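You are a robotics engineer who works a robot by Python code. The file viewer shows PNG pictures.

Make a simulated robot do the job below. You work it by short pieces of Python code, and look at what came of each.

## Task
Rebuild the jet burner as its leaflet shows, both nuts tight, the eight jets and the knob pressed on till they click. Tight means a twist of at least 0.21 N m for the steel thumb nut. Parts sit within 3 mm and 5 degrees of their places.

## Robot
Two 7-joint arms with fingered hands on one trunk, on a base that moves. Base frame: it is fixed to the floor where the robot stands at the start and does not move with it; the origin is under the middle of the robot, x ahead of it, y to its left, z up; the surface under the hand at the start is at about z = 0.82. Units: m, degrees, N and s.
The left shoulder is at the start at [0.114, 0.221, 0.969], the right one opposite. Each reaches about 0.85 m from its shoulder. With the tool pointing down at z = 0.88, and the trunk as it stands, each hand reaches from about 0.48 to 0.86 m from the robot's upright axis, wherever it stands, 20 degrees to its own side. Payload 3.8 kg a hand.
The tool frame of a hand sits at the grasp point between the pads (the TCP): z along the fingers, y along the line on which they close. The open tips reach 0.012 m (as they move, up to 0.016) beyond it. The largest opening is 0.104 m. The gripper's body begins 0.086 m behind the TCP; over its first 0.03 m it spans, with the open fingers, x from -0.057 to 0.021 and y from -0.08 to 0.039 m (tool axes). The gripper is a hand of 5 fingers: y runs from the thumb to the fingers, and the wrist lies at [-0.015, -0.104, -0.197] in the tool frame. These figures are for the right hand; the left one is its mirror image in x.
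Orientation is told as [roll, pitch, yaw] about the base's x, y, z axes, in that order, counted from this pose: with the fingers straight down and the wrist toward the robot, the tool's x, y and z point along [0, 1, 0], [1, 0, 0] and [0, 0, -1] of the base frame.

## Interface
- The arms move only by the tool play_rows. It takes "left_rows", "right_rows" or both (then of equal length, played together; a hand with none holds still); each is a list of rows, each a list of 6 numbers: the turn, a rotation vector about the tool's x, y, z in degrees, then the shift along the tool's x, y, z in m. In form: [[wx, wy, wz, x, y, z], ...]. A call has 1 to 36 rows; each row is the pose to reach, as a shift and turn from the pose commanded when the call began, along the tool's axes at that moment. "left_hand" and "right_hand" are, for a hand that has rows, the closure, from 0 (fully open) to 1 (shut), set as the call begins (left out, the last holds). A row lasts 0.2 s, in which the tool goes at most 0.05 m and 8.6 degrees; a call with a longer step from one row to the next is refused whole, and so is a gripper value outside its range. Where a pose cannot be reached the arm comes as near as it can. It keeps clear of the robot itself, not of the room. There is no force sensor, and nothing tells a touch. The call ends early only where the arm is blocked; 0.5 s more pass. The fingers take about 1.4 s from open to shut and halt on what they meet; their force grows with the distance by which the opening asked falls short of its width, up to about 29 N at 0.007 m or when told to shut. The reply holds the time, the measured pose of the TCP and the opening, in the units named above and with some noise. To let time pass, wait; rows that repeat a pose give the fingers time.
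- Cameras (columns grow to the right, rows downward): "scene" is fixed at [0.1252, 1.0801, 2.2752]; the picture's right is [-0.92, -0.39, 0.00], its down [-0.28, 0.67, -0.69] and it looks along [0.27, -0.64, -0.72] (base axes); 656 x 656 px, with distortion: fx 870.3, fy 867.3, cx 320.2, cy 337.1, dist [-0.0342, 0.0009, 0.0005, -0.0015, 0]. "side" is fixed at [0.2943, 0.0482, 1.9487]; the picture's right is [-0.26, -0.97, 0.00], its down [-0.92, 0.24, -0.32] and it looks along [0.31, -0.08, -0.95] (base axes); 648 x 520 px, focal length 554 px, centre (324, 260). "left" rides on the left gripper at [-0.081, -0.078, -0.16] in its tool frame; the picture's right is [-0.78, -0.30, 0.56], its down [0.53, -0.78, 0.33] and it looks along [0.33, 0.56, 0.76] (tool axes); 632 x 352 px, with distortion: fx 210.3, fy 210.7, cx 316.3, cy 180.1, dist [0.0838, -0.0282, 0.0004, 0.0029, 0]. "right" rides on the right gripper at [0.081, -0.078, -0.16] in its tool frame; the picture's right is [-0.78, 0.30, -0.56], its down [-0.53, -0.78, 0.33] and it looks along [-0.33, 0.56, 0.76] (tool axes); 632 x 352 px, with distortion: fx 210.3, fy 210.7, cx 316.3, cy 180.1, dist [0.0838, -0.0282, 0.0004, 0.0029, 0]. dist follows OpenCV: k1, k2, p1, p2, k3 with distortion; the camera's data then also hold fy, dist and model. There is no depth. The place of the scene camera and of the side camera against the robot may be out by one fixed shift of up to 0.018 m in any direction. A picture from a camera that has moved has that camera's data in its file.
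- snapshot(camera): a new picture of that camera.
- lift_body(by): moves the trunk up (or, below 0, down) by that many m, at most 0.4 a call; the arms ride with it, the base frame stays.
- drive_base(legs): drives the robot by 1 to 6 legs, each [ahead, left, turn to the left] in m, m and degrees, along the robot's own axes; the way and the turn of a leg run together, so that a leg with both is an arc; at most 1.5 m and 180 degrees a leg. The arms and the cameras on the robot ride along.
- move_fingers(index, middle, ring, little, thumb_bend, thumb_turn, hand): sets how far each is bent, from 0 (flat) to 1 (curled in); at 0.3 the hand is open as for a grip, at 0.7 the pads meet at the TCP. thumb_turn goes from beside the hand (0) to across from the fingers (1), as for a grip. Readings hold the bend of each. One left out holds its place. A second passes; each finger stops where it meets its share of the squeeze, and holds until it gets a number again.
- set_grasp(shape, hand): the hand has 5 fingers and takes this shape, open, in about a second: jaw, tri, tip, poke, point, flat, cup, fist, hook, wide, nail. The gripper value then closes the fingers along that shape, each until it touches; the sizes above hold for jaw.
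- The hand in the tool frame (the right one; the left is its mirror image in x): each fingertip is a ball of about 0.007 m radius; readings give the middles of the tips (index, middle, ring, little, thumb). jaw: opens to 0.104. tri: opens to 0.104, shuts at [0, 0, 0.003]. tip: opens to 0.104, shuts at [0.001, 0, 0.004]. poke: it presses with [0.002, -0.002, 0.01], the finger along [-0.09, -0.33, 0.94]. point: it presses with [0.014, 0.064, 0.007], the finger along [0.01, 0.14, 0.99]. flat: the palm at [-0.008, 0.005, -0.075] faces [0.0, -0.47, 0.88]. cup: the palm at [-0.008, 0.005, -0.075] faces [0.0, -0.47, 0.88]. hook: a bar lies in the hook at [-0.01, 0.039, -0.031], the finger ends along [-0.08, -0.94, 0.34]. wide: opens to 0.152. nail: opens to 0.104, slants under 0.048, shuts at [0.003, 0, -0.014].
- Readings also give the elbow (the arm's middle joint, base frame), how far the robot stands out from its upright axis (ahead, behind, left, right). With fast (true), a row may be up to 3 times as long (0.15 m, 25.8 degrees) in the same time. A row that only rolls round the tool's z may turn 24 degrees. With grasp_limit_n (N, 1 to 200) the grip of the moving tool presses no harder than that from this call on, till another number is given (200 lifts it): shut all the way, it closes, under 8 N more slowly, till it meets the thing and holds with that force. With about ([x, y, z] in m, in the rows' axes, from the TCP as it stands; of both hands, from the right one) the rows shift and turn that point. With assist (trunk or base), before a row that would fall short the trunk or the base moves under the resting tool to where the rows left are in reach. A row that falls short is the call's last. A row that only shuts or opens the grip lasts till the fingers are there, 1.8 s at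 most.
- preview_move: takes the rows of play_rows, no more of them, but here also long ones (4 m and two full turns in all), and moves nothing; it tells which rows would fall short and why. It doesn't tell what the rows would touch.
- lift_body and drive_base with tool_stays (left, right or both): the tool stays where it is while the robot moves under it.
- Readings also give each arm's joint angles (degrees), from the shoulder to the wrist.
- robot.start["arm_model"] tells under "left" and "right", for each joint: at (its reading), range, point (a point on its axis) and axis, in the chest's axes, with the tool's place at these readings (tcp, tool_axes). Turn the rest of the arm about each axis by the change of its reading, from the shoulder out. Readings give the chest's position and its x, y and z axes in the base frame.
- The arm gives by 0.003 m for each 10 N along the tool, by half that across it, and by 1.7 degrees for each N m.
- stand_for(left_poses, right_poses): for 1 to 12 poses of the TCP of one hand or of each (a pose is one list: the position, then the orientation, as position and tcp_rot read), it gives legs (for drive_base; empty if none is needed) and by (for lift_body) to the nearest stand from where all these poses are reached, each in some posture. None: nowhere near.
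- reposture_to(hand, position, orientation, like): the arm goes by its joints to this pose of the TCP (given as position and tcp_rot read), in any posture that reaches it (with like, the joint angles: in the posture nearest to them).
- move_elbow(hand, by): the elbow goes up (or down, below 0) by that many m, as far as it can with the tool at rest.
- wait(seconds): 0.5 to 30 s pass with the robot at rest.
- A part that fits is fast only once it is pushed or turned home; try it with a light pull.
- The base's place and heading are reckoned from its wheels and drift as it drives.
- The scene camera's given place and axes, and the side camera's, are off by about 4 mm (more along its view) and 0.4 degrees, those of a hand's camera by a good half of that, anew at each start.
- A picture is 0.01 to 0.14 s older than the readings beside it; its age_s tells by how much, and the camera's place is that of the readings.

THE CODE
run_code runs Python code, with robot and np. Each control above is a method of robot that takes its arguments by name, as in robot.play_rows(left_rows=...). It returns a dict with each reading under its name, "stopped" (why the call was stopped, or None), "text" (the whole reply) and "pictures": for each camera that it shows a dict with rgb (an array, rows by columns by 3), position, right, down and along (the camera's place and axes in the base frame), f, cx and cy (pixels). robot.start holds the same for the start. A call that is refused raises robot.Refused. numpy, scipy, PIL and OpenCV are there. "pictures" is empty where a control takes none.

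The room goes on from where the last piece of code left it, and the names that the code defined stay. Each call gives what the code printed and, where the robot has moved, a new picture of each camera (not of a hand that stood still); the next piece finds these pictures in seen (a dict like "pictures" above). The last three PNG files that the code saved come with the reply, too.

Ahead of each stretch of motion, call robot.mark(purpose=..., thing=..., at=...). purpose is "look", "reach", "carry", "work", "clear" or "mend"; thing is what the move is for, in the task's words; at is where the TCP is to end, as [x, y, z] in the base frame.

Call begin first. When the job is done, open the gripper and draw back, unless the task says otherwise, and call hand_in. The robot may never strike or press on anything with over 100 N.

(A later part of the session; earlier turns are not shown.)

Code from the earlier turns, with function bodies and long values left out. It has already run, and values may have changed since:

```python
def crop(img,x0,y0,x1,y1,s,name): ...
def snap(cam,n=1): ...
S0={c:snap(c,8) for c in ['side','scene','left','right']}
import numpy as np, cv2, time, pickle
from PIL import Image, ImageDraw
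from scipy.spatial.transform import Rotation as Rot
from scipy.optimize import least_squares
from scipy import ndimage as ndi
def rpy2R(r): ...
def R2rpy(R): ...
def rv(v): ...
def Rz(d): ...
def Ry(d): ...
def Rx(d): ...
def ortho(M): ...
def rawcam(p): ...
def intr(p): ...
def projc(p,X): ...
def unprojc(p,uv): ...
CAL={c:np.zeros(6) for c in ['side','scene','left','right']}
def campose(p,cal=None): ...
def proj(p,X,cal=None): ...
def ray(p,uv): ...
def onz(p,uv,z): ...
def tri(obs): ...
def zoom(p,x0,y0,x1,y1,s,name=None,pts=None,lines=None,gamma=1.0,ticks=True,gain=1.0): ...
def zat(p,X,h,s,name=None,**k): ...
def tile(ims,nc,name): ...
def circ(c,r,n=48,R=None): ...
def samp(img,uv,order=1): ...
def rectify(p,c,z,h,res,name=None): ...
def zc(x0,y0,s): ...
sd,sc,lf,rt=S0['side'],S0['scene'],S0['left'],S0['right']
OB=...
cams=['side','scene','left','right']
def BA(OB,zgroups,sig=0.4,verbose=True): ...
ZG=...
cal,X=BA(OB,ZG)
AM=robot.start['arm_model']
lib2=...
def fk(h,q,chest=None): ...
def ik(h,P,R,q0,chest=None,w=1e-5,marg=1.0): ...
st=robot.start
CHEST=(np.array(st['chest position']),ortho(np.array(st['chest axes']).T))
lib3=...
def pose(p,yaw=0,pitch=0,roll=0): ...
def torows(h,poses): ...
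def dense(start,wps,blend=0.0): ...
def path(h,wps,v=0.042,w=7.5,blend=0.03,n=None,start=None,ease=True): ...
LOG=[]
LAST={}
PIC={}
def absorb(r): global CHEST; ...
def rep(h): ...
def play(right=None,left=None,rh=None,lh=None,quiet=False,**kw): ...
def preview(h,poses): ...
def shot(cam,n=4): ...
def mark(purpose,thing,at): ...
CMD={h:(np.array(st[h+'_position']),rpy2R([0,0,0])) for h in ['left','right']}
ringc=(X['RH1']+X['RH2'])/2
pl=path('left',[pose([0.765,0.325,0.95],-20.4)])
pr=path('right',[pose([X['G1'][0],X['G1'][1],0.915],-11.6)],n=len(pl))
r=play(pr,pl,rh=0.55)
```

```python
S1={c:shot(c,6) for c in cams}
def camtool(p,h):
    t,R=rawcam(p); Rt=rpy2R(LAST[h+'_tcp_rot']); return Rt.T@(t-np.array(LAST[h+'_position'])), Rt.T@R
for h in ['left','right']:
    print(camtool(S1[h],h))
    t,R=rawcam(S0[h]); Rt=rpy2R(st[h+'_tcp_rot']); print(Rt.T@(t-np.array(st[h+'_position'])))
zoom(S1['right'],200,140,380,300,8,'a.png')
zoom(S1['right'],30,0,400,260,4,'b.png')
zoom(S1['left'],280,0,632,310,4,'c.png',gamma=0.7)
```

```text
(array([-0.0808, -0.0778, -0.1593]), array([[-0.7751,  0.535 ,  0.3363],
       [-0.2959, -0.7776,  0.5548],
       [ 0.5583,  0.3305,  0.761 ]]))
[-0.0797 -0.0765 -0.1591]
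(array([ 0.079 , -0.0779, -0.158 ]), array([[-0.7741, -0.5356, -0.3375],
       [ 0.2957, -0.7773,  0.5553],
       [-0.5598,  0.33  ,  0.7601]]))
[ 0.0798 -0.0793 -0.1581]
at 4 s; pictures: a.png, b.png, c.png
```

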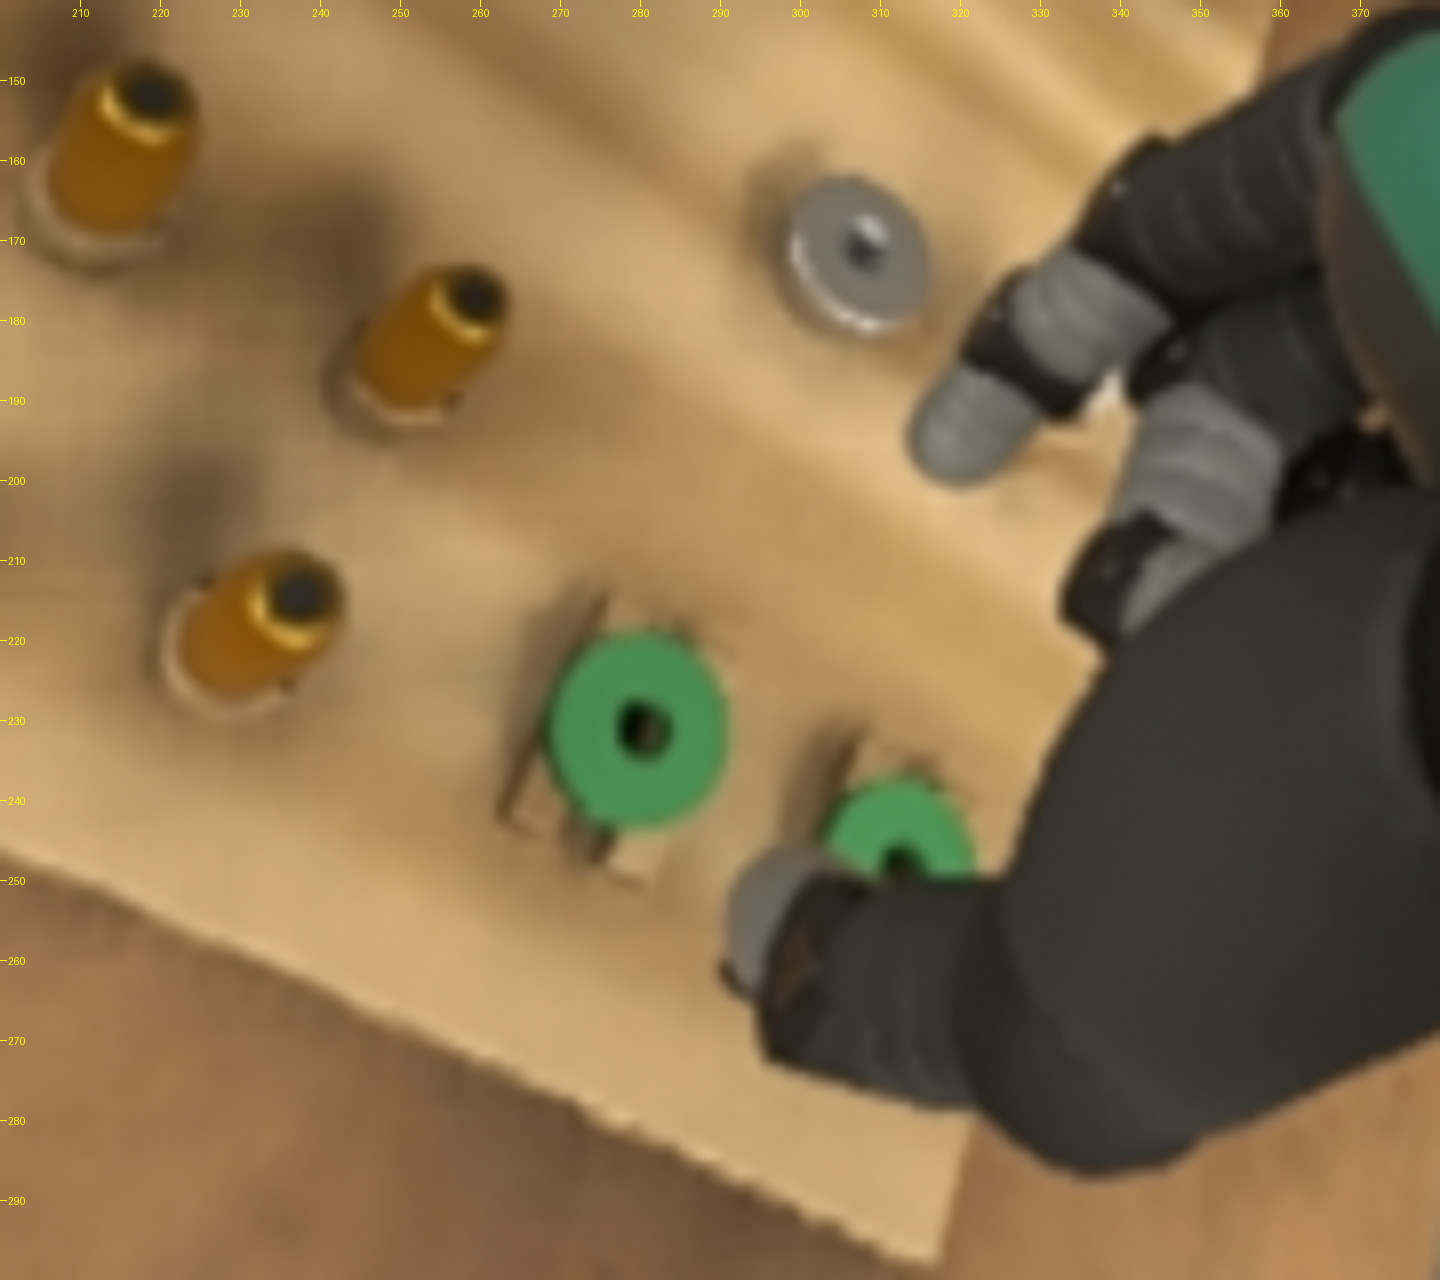

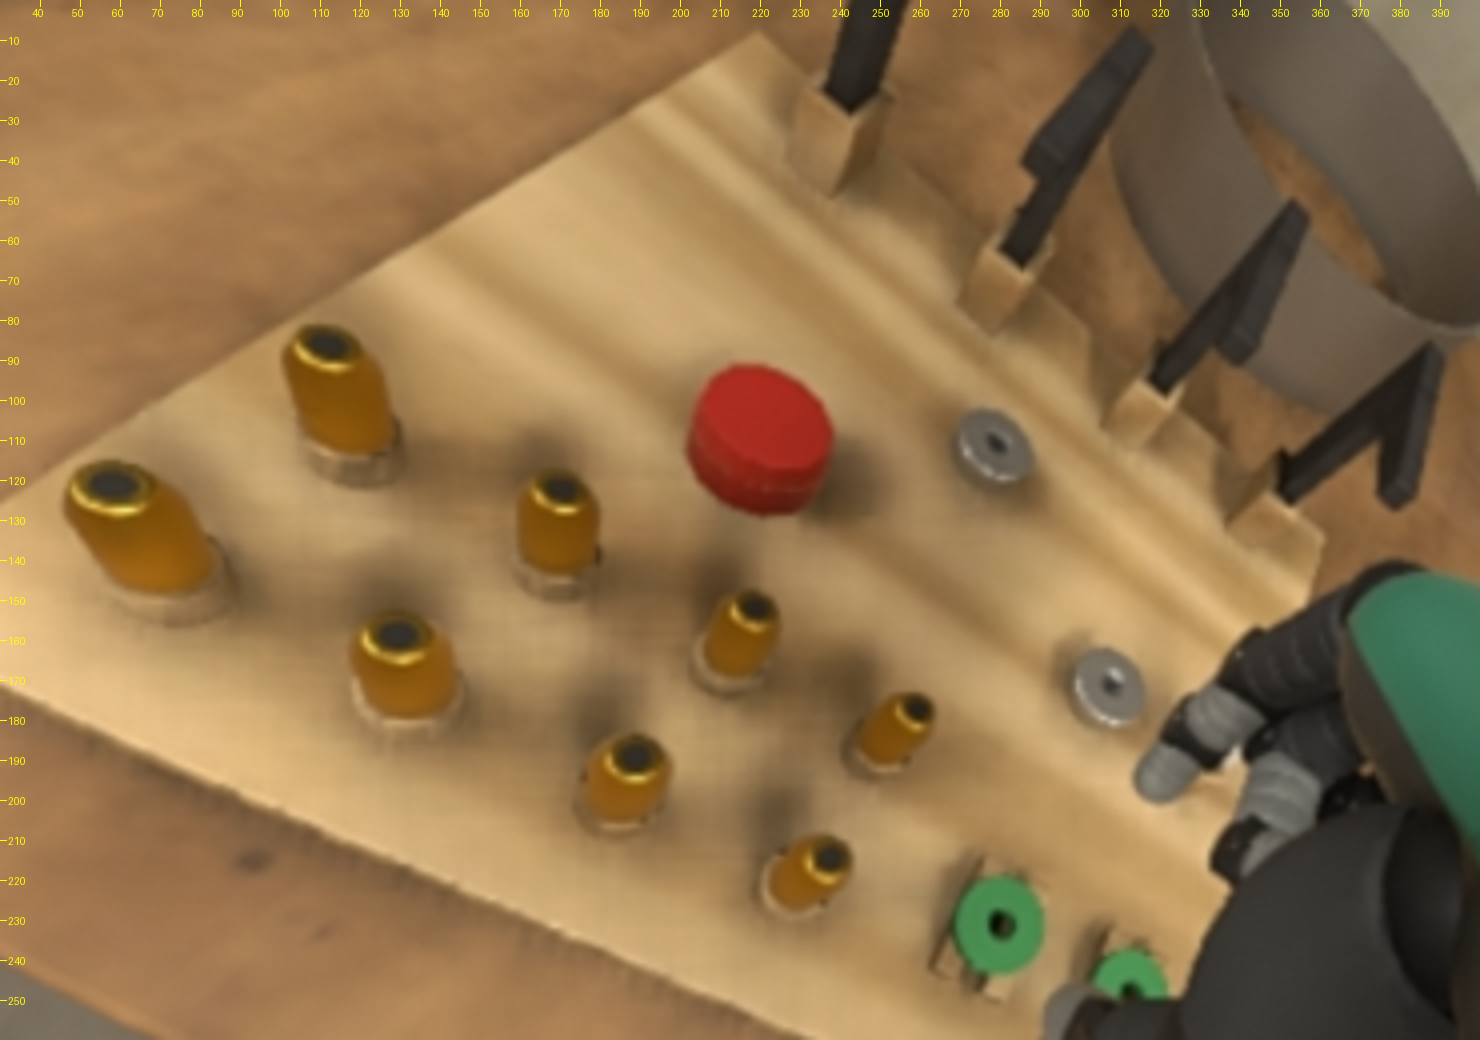

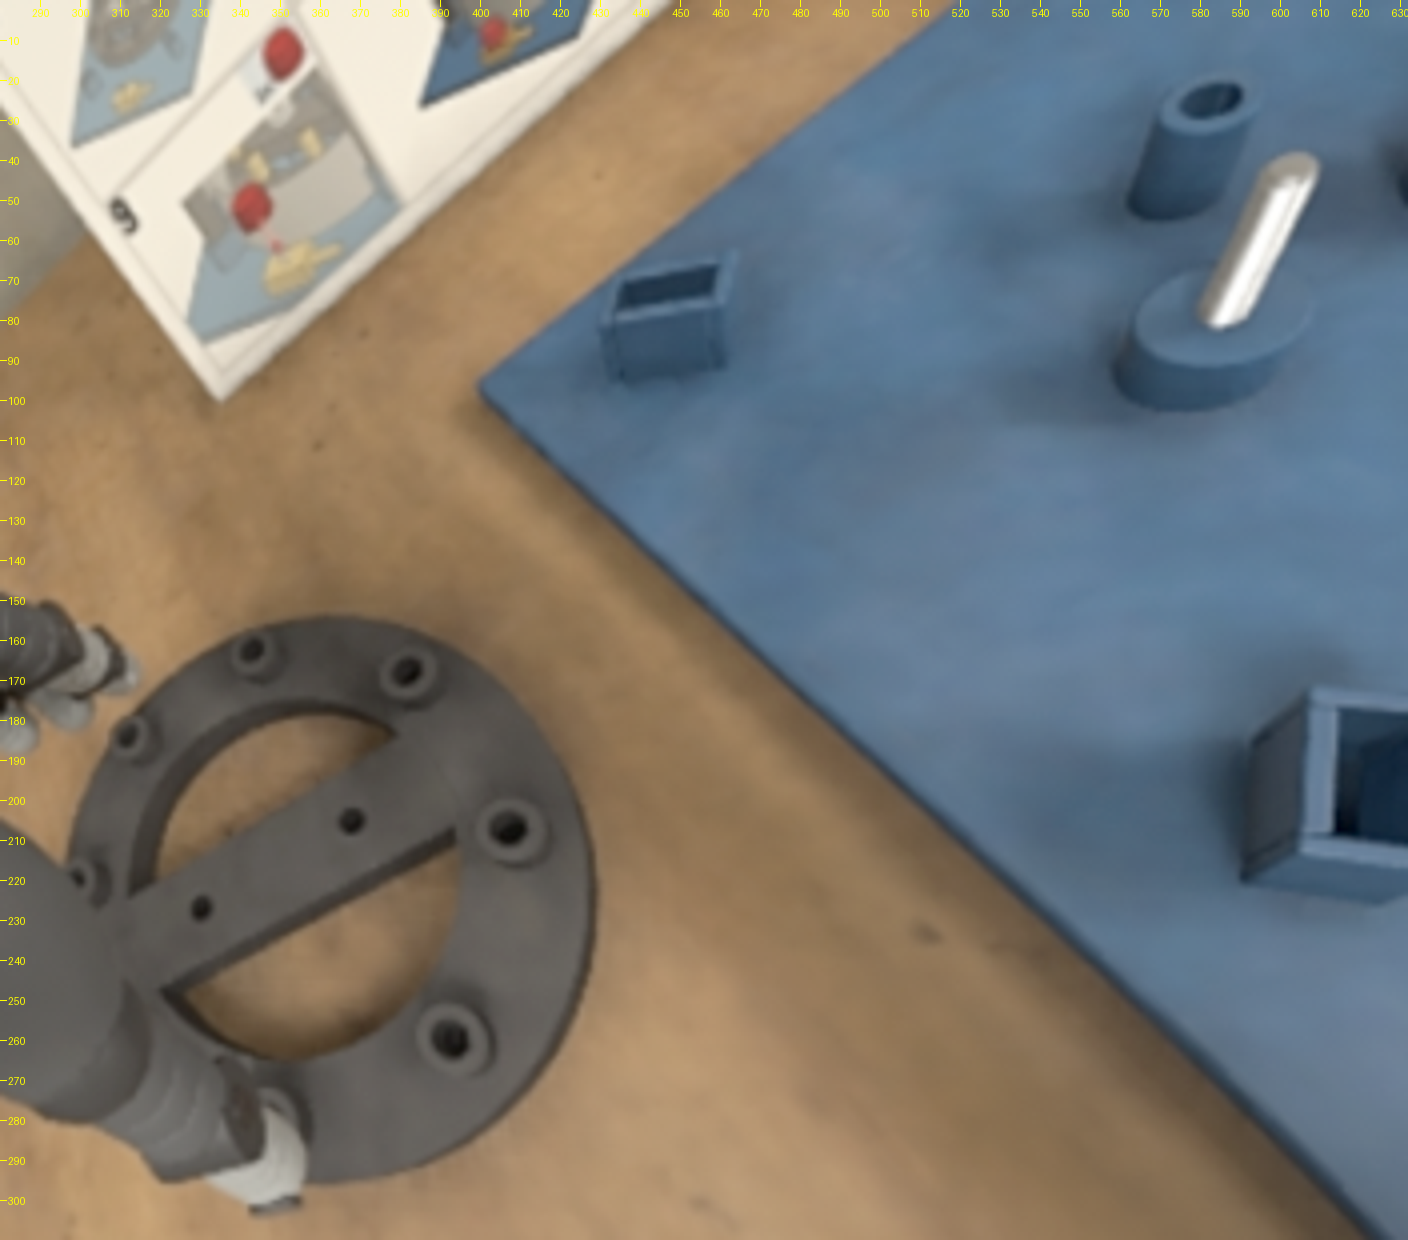

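```python
lib4=r'''
def chan(p,k):
    a=p.get('f32'); a=p['rgb'].astype(np.float32) if a is None else a
    R_,G_,B_=a[...,0],a[...,1],a[...,2]
    return {'gray':(R_+G_+B_)/3,'green':G_-R_,'red':R_-G_*1.4,'R':R_,'blue':B_-R_,'yellow':R_-B_,'B':B_,'G':G_,'sat':(R_-B_)/(R_+G_+B_+20)*300}[k]
def edgepts(p,Pw,Nw,img,pol,sr=2.5,mins=2.0):
    """Pw: points on a curve, Nw: small 3D steps along the curve; returns edge pixels; pol>0: brighter to the curve's outer side"""
    u=proj(p,Pw); tg=proj(p,Pw+Nw[0])-u; o=proj(p,Pw+Nw[1])-u
    n=np.stack([tg[:,1],-tg[:,0]],-1); n/=np.linalg.norm(n,axis=1,keepdims=True); n*=np.sign((n*o).sum(1))[:,None]
    s=np.arange(-sr-.5,sr+.51,0.1); V=samp(img,u[:,None,:]+s[None,:,None]*n[:,None,:],3)
    g=ndi.gaussian_filter1d(V,4,axis=1,order=1)*10; g=np.abs(g) if pol==0 else g*pol
    g[:,:5]=-1e9; g[:,-5:]=-1e9; i=g.argmax(1); gm=g[np.arange(len(i)),i]
    ok=(gm>mins)&(i>5)&(i<len(s)-6)&(u[:,0]>2)&(u[:,1]>2)&(u[:,0]<img.shape[1]-2)&(u[:,1]<img.shape[0]-2)
    return u+s[i][:,None]*n,n,ok,gm
def fitcirc(p,C,r,k='gray',pol=1,sr=2.5,arc=None,fixr=False,it=3,n=48,mins=2.0):
    C=np.array(C,float); img=chan(p,k); a=np.linspace(0,2*np.pi,n,endpoint=False) if arc is None else np.radians(np.concatenate([np.arange(a0,a1,360/n) for a0,a1 in arc]))
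    e=np.stack([np.cos(a),np.sin(a),0*a],-1); tg=np.stack([-np.sin(a),np.cos(a),0*a],-1)
    for i in range(it):
        E,nn,ok,gm=edgepts(p,C+r*e,(tg*1e-4,e*1e-4),img,pol,sr if i==0 else min(sr,1.6),mins)
        if ok.sum()<6: return C,r,9,E[ok]
        def f(x): return ((proj(p,C+np.array([x[0],x[1],0])*1e-3+(r+(0 if fixr else x[2]*1e-3))*e[ok])-E[ok])*nn[ok]).sum(1)
        s=least_squares(f,np.zeros(3),loss='cauchy',f_scale=0.3); C=C+np.array([s.x[0],s.x[1],0])*1e-3; r=r+(0 if fixr else s.x[2]*1e-3)
    return C,r,float(np.median(np.abs(s.fun))),E[ok]
'''
exec(lib4); open('lib4.py','w').write(lib4)
r1=S1['right']; l1=S1['left']
rU=zc(30,0,4); lU=zc(280,0,4)
man={'J1':rU(322,344),'J2':rU(559,488),'J3':rU(754,608),'J4':rU(916,709),'J5':rU(112,485),'J6':rU(398,635),'J7':rU(635,757),'J8':rU(829,858),'G1':rU(1000,924),'N1':rU(995,443),'N2':rU(1112,685),'K':rU(765,418),'T_fl':rU(760,31)}
for k,u in man.items(): print(k,u,proj(r1,X[k])-u)
manl={'RH1':lU(202,908),'RH2':lU(352,821),'IS':lU(1211,99),'P_fl':lU(479,382),'Q_fl':lU(668,286)}
for k,u in manl.items(): print(k,u,proj(l1,X[k])-u)
for k,u in man.items(): OB[k].append((r1,u))
for k,u in manl.items(): OB[k].append((l1,u))
OB['T_nr'].append((r1,np.array([317.2,298.3])))
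cal,X=BA(OB,ZG); CAL.update(cal)
```

```text
J1 [110.5  86. ] [-1.9075 -0.786 ]
J2 [169.75 122.  ] [-1.6362 -0.399 ]
J3 [218.5 152. ] [-1.2875  0.0503]
J4 [259.   177.25] [-0.5767  0.0565]
J5 [ 58.   121.25] [-4.0099 -0.3749]
J6 [129.5  158.75] [-3.0555 -0.0302]
J7 [188.75 189.25] [-1.9379  0.2341]
J8 [237.25 214.5 ] [-1.1616  0.5057]
G1 [280. 231.] [-0.5214  0.6055]
N1 [278.75 110.75] [-0.527   0.1979]
N2 [308.   171.25] [-1.3185  0.1877]
K [221.25 104.5 ] [-0.6764  1.926 ]
T_fl [220.     7.75] [-2.0903 -0.229 ]
RH1 [330.5 227. ] [ 1.1356 -0.2826]
RH2 [368.   205.25] [ 1.3205 -0.2157]
IS [582.75  24.75] [ 1.0924 -0.0564]
P_fl [399.75  95.5 ] [0.3929 0.1386]
Q_fl [447.   71.5] [1.1886 0.0985]
shift [ 0.0008 -0.0133  0.0054] [0.0048 0.0046 0.0051]
side [1.8805 0.0254 0.4092] [ 0.2608 -0.0084  0.0193]
scene [-0.7819  0.0473 -3.6555] [-0.0474 -0.074  -0.0836]
left [ 1.6573 -0.1931 -3.3611] [ 0.0074  0.1435 -0.0559]
right [ 0.1539  0.4435 -0.6552] [ 0.1102  0.2233 -0.1452]
J1 [ 0.4987 -0.1864  0.8741] [1.4 1.3 2.3] [ 0.1  0.1  0.1  0.3 -0.1  0.2  0.2 -0.2]
J2 [ 0.49   -0.2304  0.8741] [1.4 1.3 2.3] [ 0.2  0.1  0.   0.2 -0.1 -0.   0.1 -0.1]
J3 [ 0.4809 -0.2743  0.8741] [1.4 1.4 2.3] [ 0.   0.  -0.1  0.2  0.  -0.1  0.   0.1]
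J4 [ 0.4718 -0.3183  0.8741] [1.4 1.5 2.3] [-0.   0.2 -0.2  0.3 -0.1 -0.   0.2  0. ]
J5 [ 0.455  -0.178   0.8741] [1.3 1.3 2.3] [ 0.4  0.  -0.  -0.   0.4  0.  -0.2 -0.1]
J6 [ 0.446  -0.2217  0.8741] [1.3 1.3 2.3] [ 0.1  0.2  0.  -0.1  0.3 -0.1 -0.2 -0. ]
J7 [ 0.437  -0.2653  0.8741] [1.4 1.4 2.3] [-0.1  0.2 -0.  -0.   0.2 -0.1 -0.   0. ]
J8 [ 0.4279 -0.3093  0.8741] [1.4 1.5 2.3] [-0.1  0.1 -0.2  0.   0.  -0.1  0.1  0.1]
G1 [ 0.4317 -0.3663  0.8457] [1.5 1.7 2.8] [-0.2 -0.   0.  -0.  -0.  -0.1  0.1  0.1]
G2 [ 0.4218 -0.4135  0.8457] [1.5 1.8 2.8] [-0.  -0.2  0.1  0.  -0.1  0. ]
N1 [ 0.5922 -0.3237  0.8505] [1.8 1.5 2.5] [-0.1  0.4  0.2 -0.2  0.1  0. ]
N2 [ 0.5201 -0.3853  0.8505] [1.6 1.7 2.5] [-0.  -0.3  0.2  0.1 -0.4  0. ]
K [ 0.5478 -0.2585  0.8578] [1.6 1.4 2.7] [ 0.1  0.1 -0.3 -0.3  0.1  0.1]
T_nl [ 0.4321 -0.1432  0.8335] [1.4 1.3 2.5] [-0.2 -0.6  0.1 -0.2 -0.1  0.1]
T_nr [ 0.3718 -0.4363  0.8335] [1.5 1.9 2.5] [ 0.1 -0.9  0.2 -0.6 -0.4  0.1]
T_fl [ 0.7258 -0.2033  0.8335] [2.  1.5 2.5] [ 0.  -0.7  0.2  0.3 -0.8  0.1]
P_fl [0.8723 0.1346 0.8315] [1.5 1.4 2.6] [ 0.2  0.8 -0.2 -0.2  0.1 -0.  -0.1  0.1]
P_fr [ 0.7882 -0.1304  0.8315] [1.5 1.5 2.6] [-0.1  0.1 -0.   0.1  0.1 -0.2]
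P_nl [0.5607 0.2351 0.8315] [1.5 1.5 2.6] [-0.   0.1 -0.  -0. ]
P_nr [ 0.4763 -0.0294  0.8315] [1.5 1.4 2.6] [-0.2 -0.5  0.1  0.2]
SL [0.7087 0.0748 0.8946] [1.5 1.3 2.6] [ 0.1  0.2 -0.1  0.1  0.  -0.2]
SR [0.6889 0.0143 0.8946] [1.4 1.3 2.6] [ 0.   0.1 -0.3 -0.4  0.   0.2]
IS [0.7373 0.0324 0.8615] [1.3 1.3 2.4] [ 0.1 -0.   0.   0.  -0.   0.1 -0.  -0. ]
V [0.5454 0.0942 0.8693] [1.5 1.4 2.6] [-0. -0.  0.  0.]
Q_fl [0.816  0.1056 0.8631] [1.4 1.3 2.5] [ 0.  -0.3 -0.   0.1  0.  -0.   0.1  0.1]
Q_fr [ 0.7583 -0.0735  0.8631] [1.5 1.4 2.5] [ 0.3 -0.4  0.2  0.4 -0.1  0. ]
Q_nr [ 0.579  -0.0161  0.8631] [1.6 1.4 2.5] [ 0.7  0.3 -0.1 -0.4]
Q_nl [0.6381 0.1623 0.8631] [1.5 1.5 2.5] [ 0.  -0.3 -0.2  0.1]
RH1 [0.8093 0.3513 0.8433] [1.7 1.4 3. ] [-0.2 -0.1  0.1  0.1  0.1 -0.1]
RH2 [0.7872 0.2916 0.8433] [1.6 1.3 3. ] [-0.2 -0.  -0.1 -0.   0.2 -0. ]
at 4 s; pictures: none, as the robot has not moved
```

```python
for p in [r1,S0['right'],S0['side'],S0['scene']]:
    for k in ['G1','G2']:
        a=fitcirc(p,X[k],0.014,'green',-1); b=fitcirc(p,X[k],0.0045,'G',1,sr=1.5)
        print(p['cam'],k,a[:3],b[:3])
ims=[]
for p in [r1,S0['right']]:
    for z in [0.8457,0.8415]:
        im=rectify(p,X['G1'],z,0.03,0.0001); d=ImageDraw.Draw(im)
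        for g in range(0,600,100): d.line([(g,0),(g,10)],fill='yellow'); d.line([(0,g),(10,g)],fill='yellow')
        d.line([(295,300),(305,300)],fill='red'); d.line([(300,295),(300,305)],fill='red'); ims.append(im)
tile(ims,2,'a.png')
Pt,Rt=np.array(LAST['right_position']),rpy2R(LAST['right_tcp_rot'])
tips=Pt+np.array(LAST['right_fingertips'])@Rt.T
tile([zat(p,Pt,30,10,pts=proj(p,tips)) for p in [S1['scene'],S1['side']]]+[zat(r1,Pt,50,6,pts=proj(r1,tips))],2,'b.png')
```

```text
right G1 (array([ 0.4317, -0.3664,  0.8457]), np.float64(0.014073857113370811), 0.11554390652527345) (array([ 0.4318, -0.367 ,  0.8457]), np.float64(0.004201950685640134), 0.10287458602292794)
right G2 (array([ 0.4217, -0.4139,  0.8457]), np.float64(0.014301256389573767), 0.11768082151845015) (array([ 0.4234, -0.4132,  0.8457]), np.float64(0.002675012489969698), 0.17062069431711727)
right G1 (array([ 0.4317, -0.3664,  0.8457]), np.float64(0.013894857840855429), 0.11359291240413229) (array([ 0.4313, -0.3668,  0.8457]), np.float64(0.004183047507284234), 0.10609129555271965)
right G2 (array([ 0.4219, -0.4133,  0.8457]), np.float64(0.013869642070468565), 0.10885368320658054) (array([ 0.4218, -0.4139,  0.8457]), np.float64(0.004011711100497727), 0.09509790307112183)
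side G1 (array([ 0.4309, -0.3662,  0.8457]), np.float64(0.013909753416009293), 0.10001595694828888) (array([ 0.4315, -0.3652,  0.8457]), np.float64(0.0029842461926565863), 0.11070424004653961)
side G2 (array([ 0.4209, -0.4133,  0.8457]), np.float64(0.013959996604324239), 0.0927280242493067) (array([ 0.4207, -0.4137,  0.8457]), np.float64(0.004048912322127587), 0.10460052497279153)
scene G1 (array([ 0.4314, -0.3653,  0.8457]), np.float64(0.013884075820414473), 0.19523397614996724) (array([ 0.4331, -0.3658,  0.8457]), np.float64(0.003601291752759299), 0.0907448049792054)
scene G2 (array([ 0.4216, -0.4124,  0.8457]), np.float64(0.013997538233004604), 0.19557828950361544) (array([ 0.4215, -0.4138,  0.8457]), np.float64(0.004080710734204666), 0.008281781314609932)
at 4 s; pictures: a.png, b.png
```

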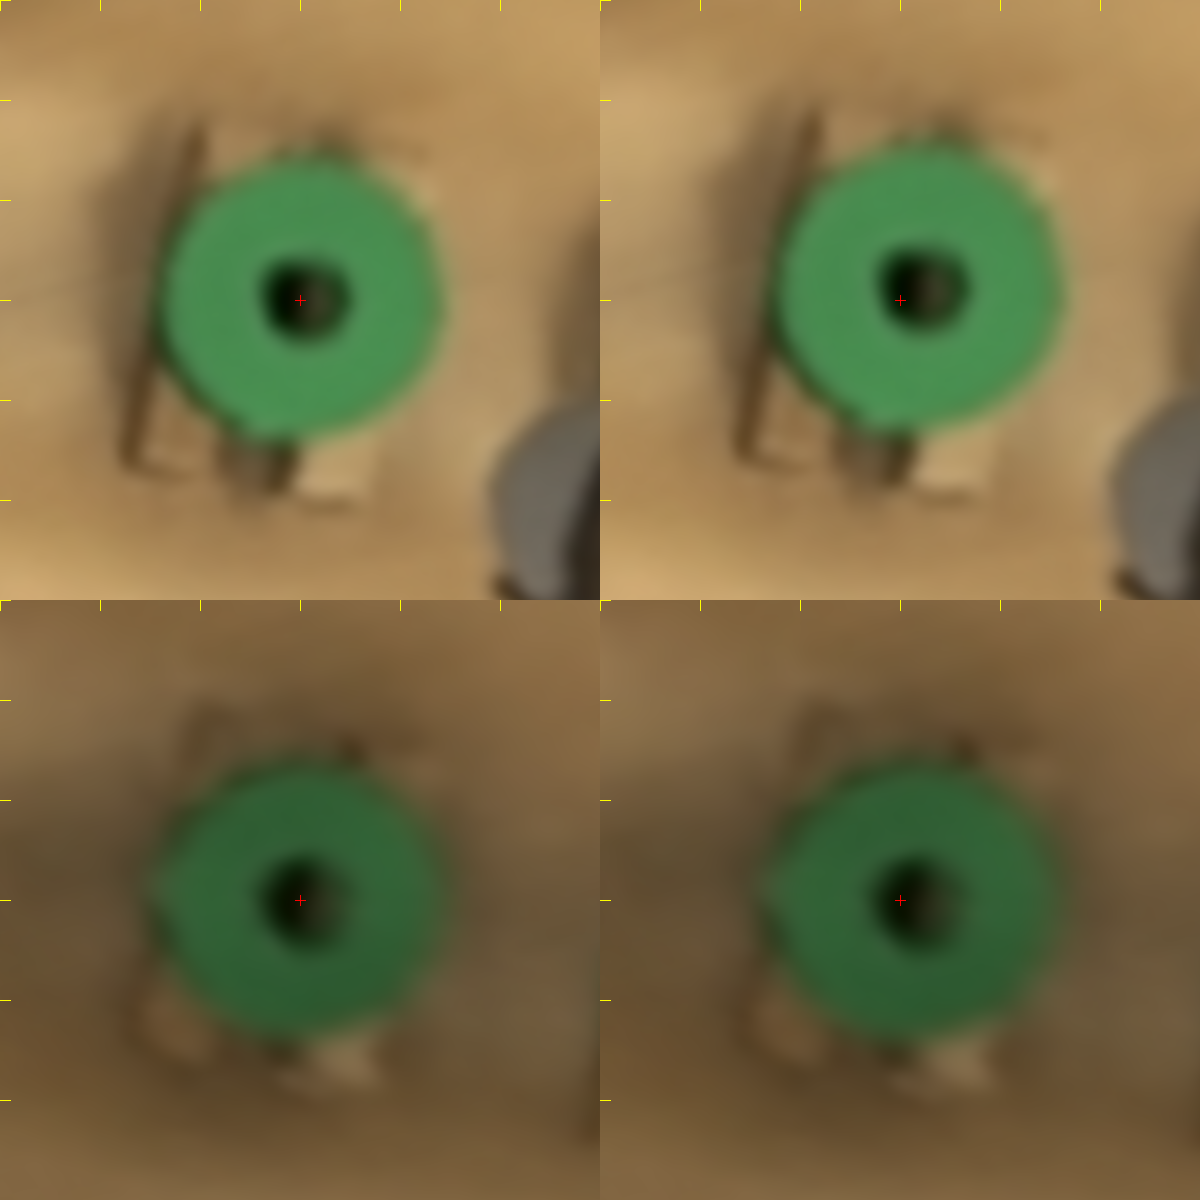

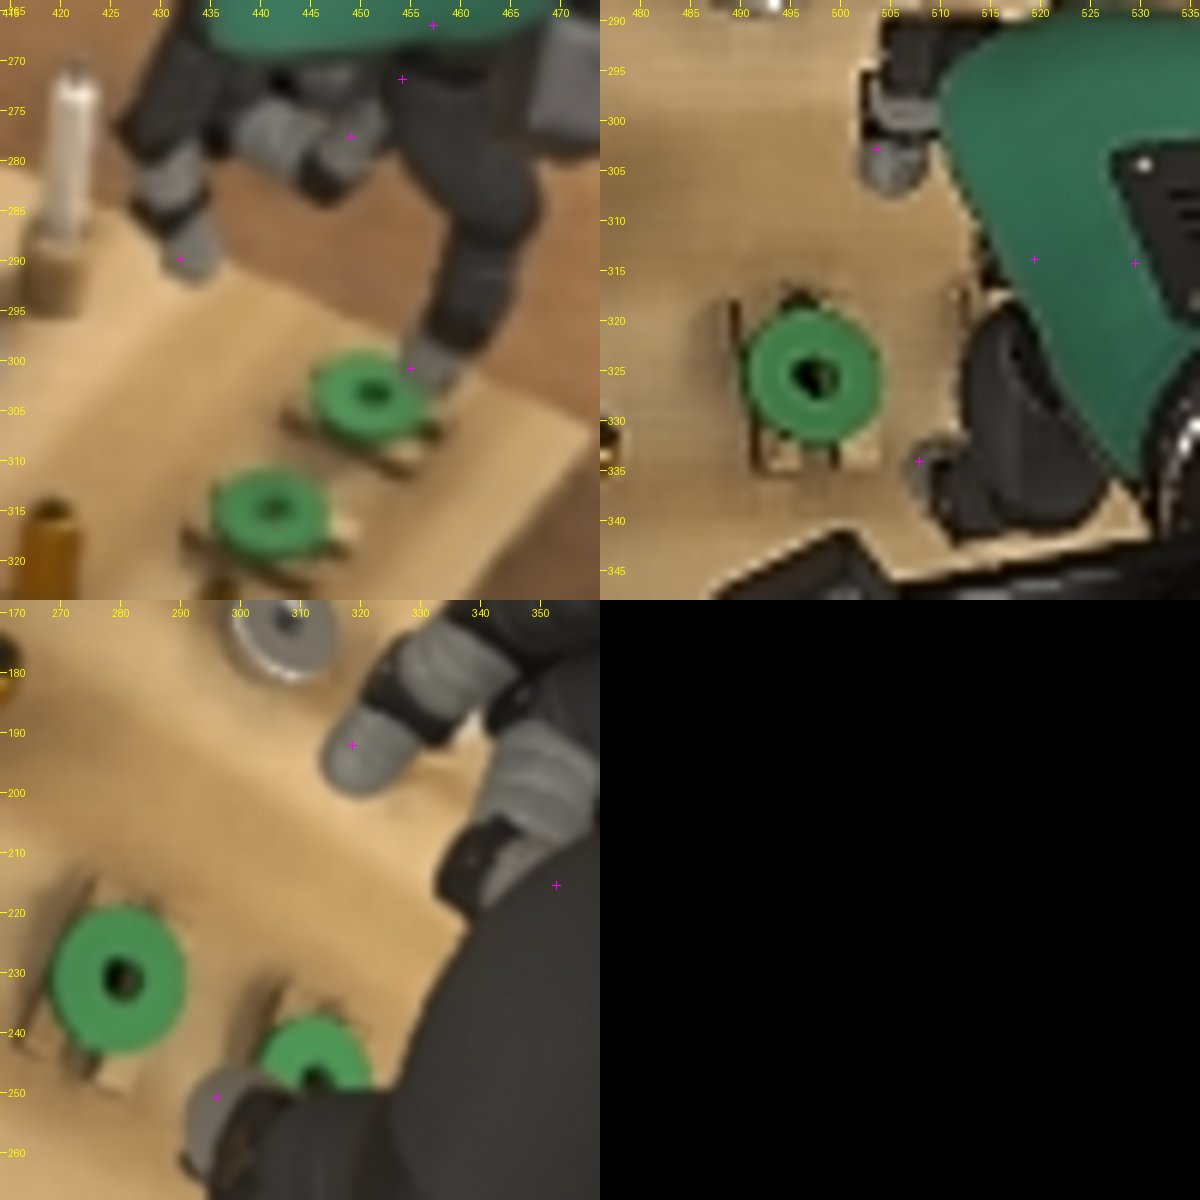

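```python
G=X['G1'].copy()
pr=path('right',[pose([G[0],G[1]-0.001,0.875],70)])
print(len(pr),preview('right',pr+[pose([G[0],G[1],0.846],70)]))
mark('reach','gasket',[G[0],G[1],0.847])
r=play(pr,rh=0.64); print(LAST['right_fingertips'])
S2={c:shot(c,5) for c in ['right','scene','side']}
print(camtool(S2['right'],'right')[0])
r2=S2['right']
zoom(r2,130,0,430,300,5,'a.png',pts=proj(r2,np.array([X[k] for k in X if k[0] in 'JGNKT'])))
```

```text
13 every row is in reach
right fingertips at the last pose, as now bent (base frame): [[0.442, -0.338, 0.842], [0.439, -0.373, 0.893], [0.453, -0.381, 0.901], [0.463, -0.386, 0.908], [0.421, -0.395, 0.843]]
right t 7.2 pos [0.433, -0.3657, 0.8756] err mm [1.3 1.6 0.6] rot [-0.1, -0.1, 70.1] cmd [ 0.  0. 70.] w 0.0387 q [106.5, 99.0, -68.1, 111.0, 127.5, -83.9, -54.4] stopped None
[[-0.0007, 0.0261, 0.0046], [-0.0089, -0.0039, -0.0469], [-0.0242, -0.0073, -0.0547], [-0.0362, -0.0078, -0.0623], [0.0004, -0.0263, 0.0032]]
[ 0.0812 -0.0817 -0.1597]
at 7 s; pictures: scene, right, side, a.png
```

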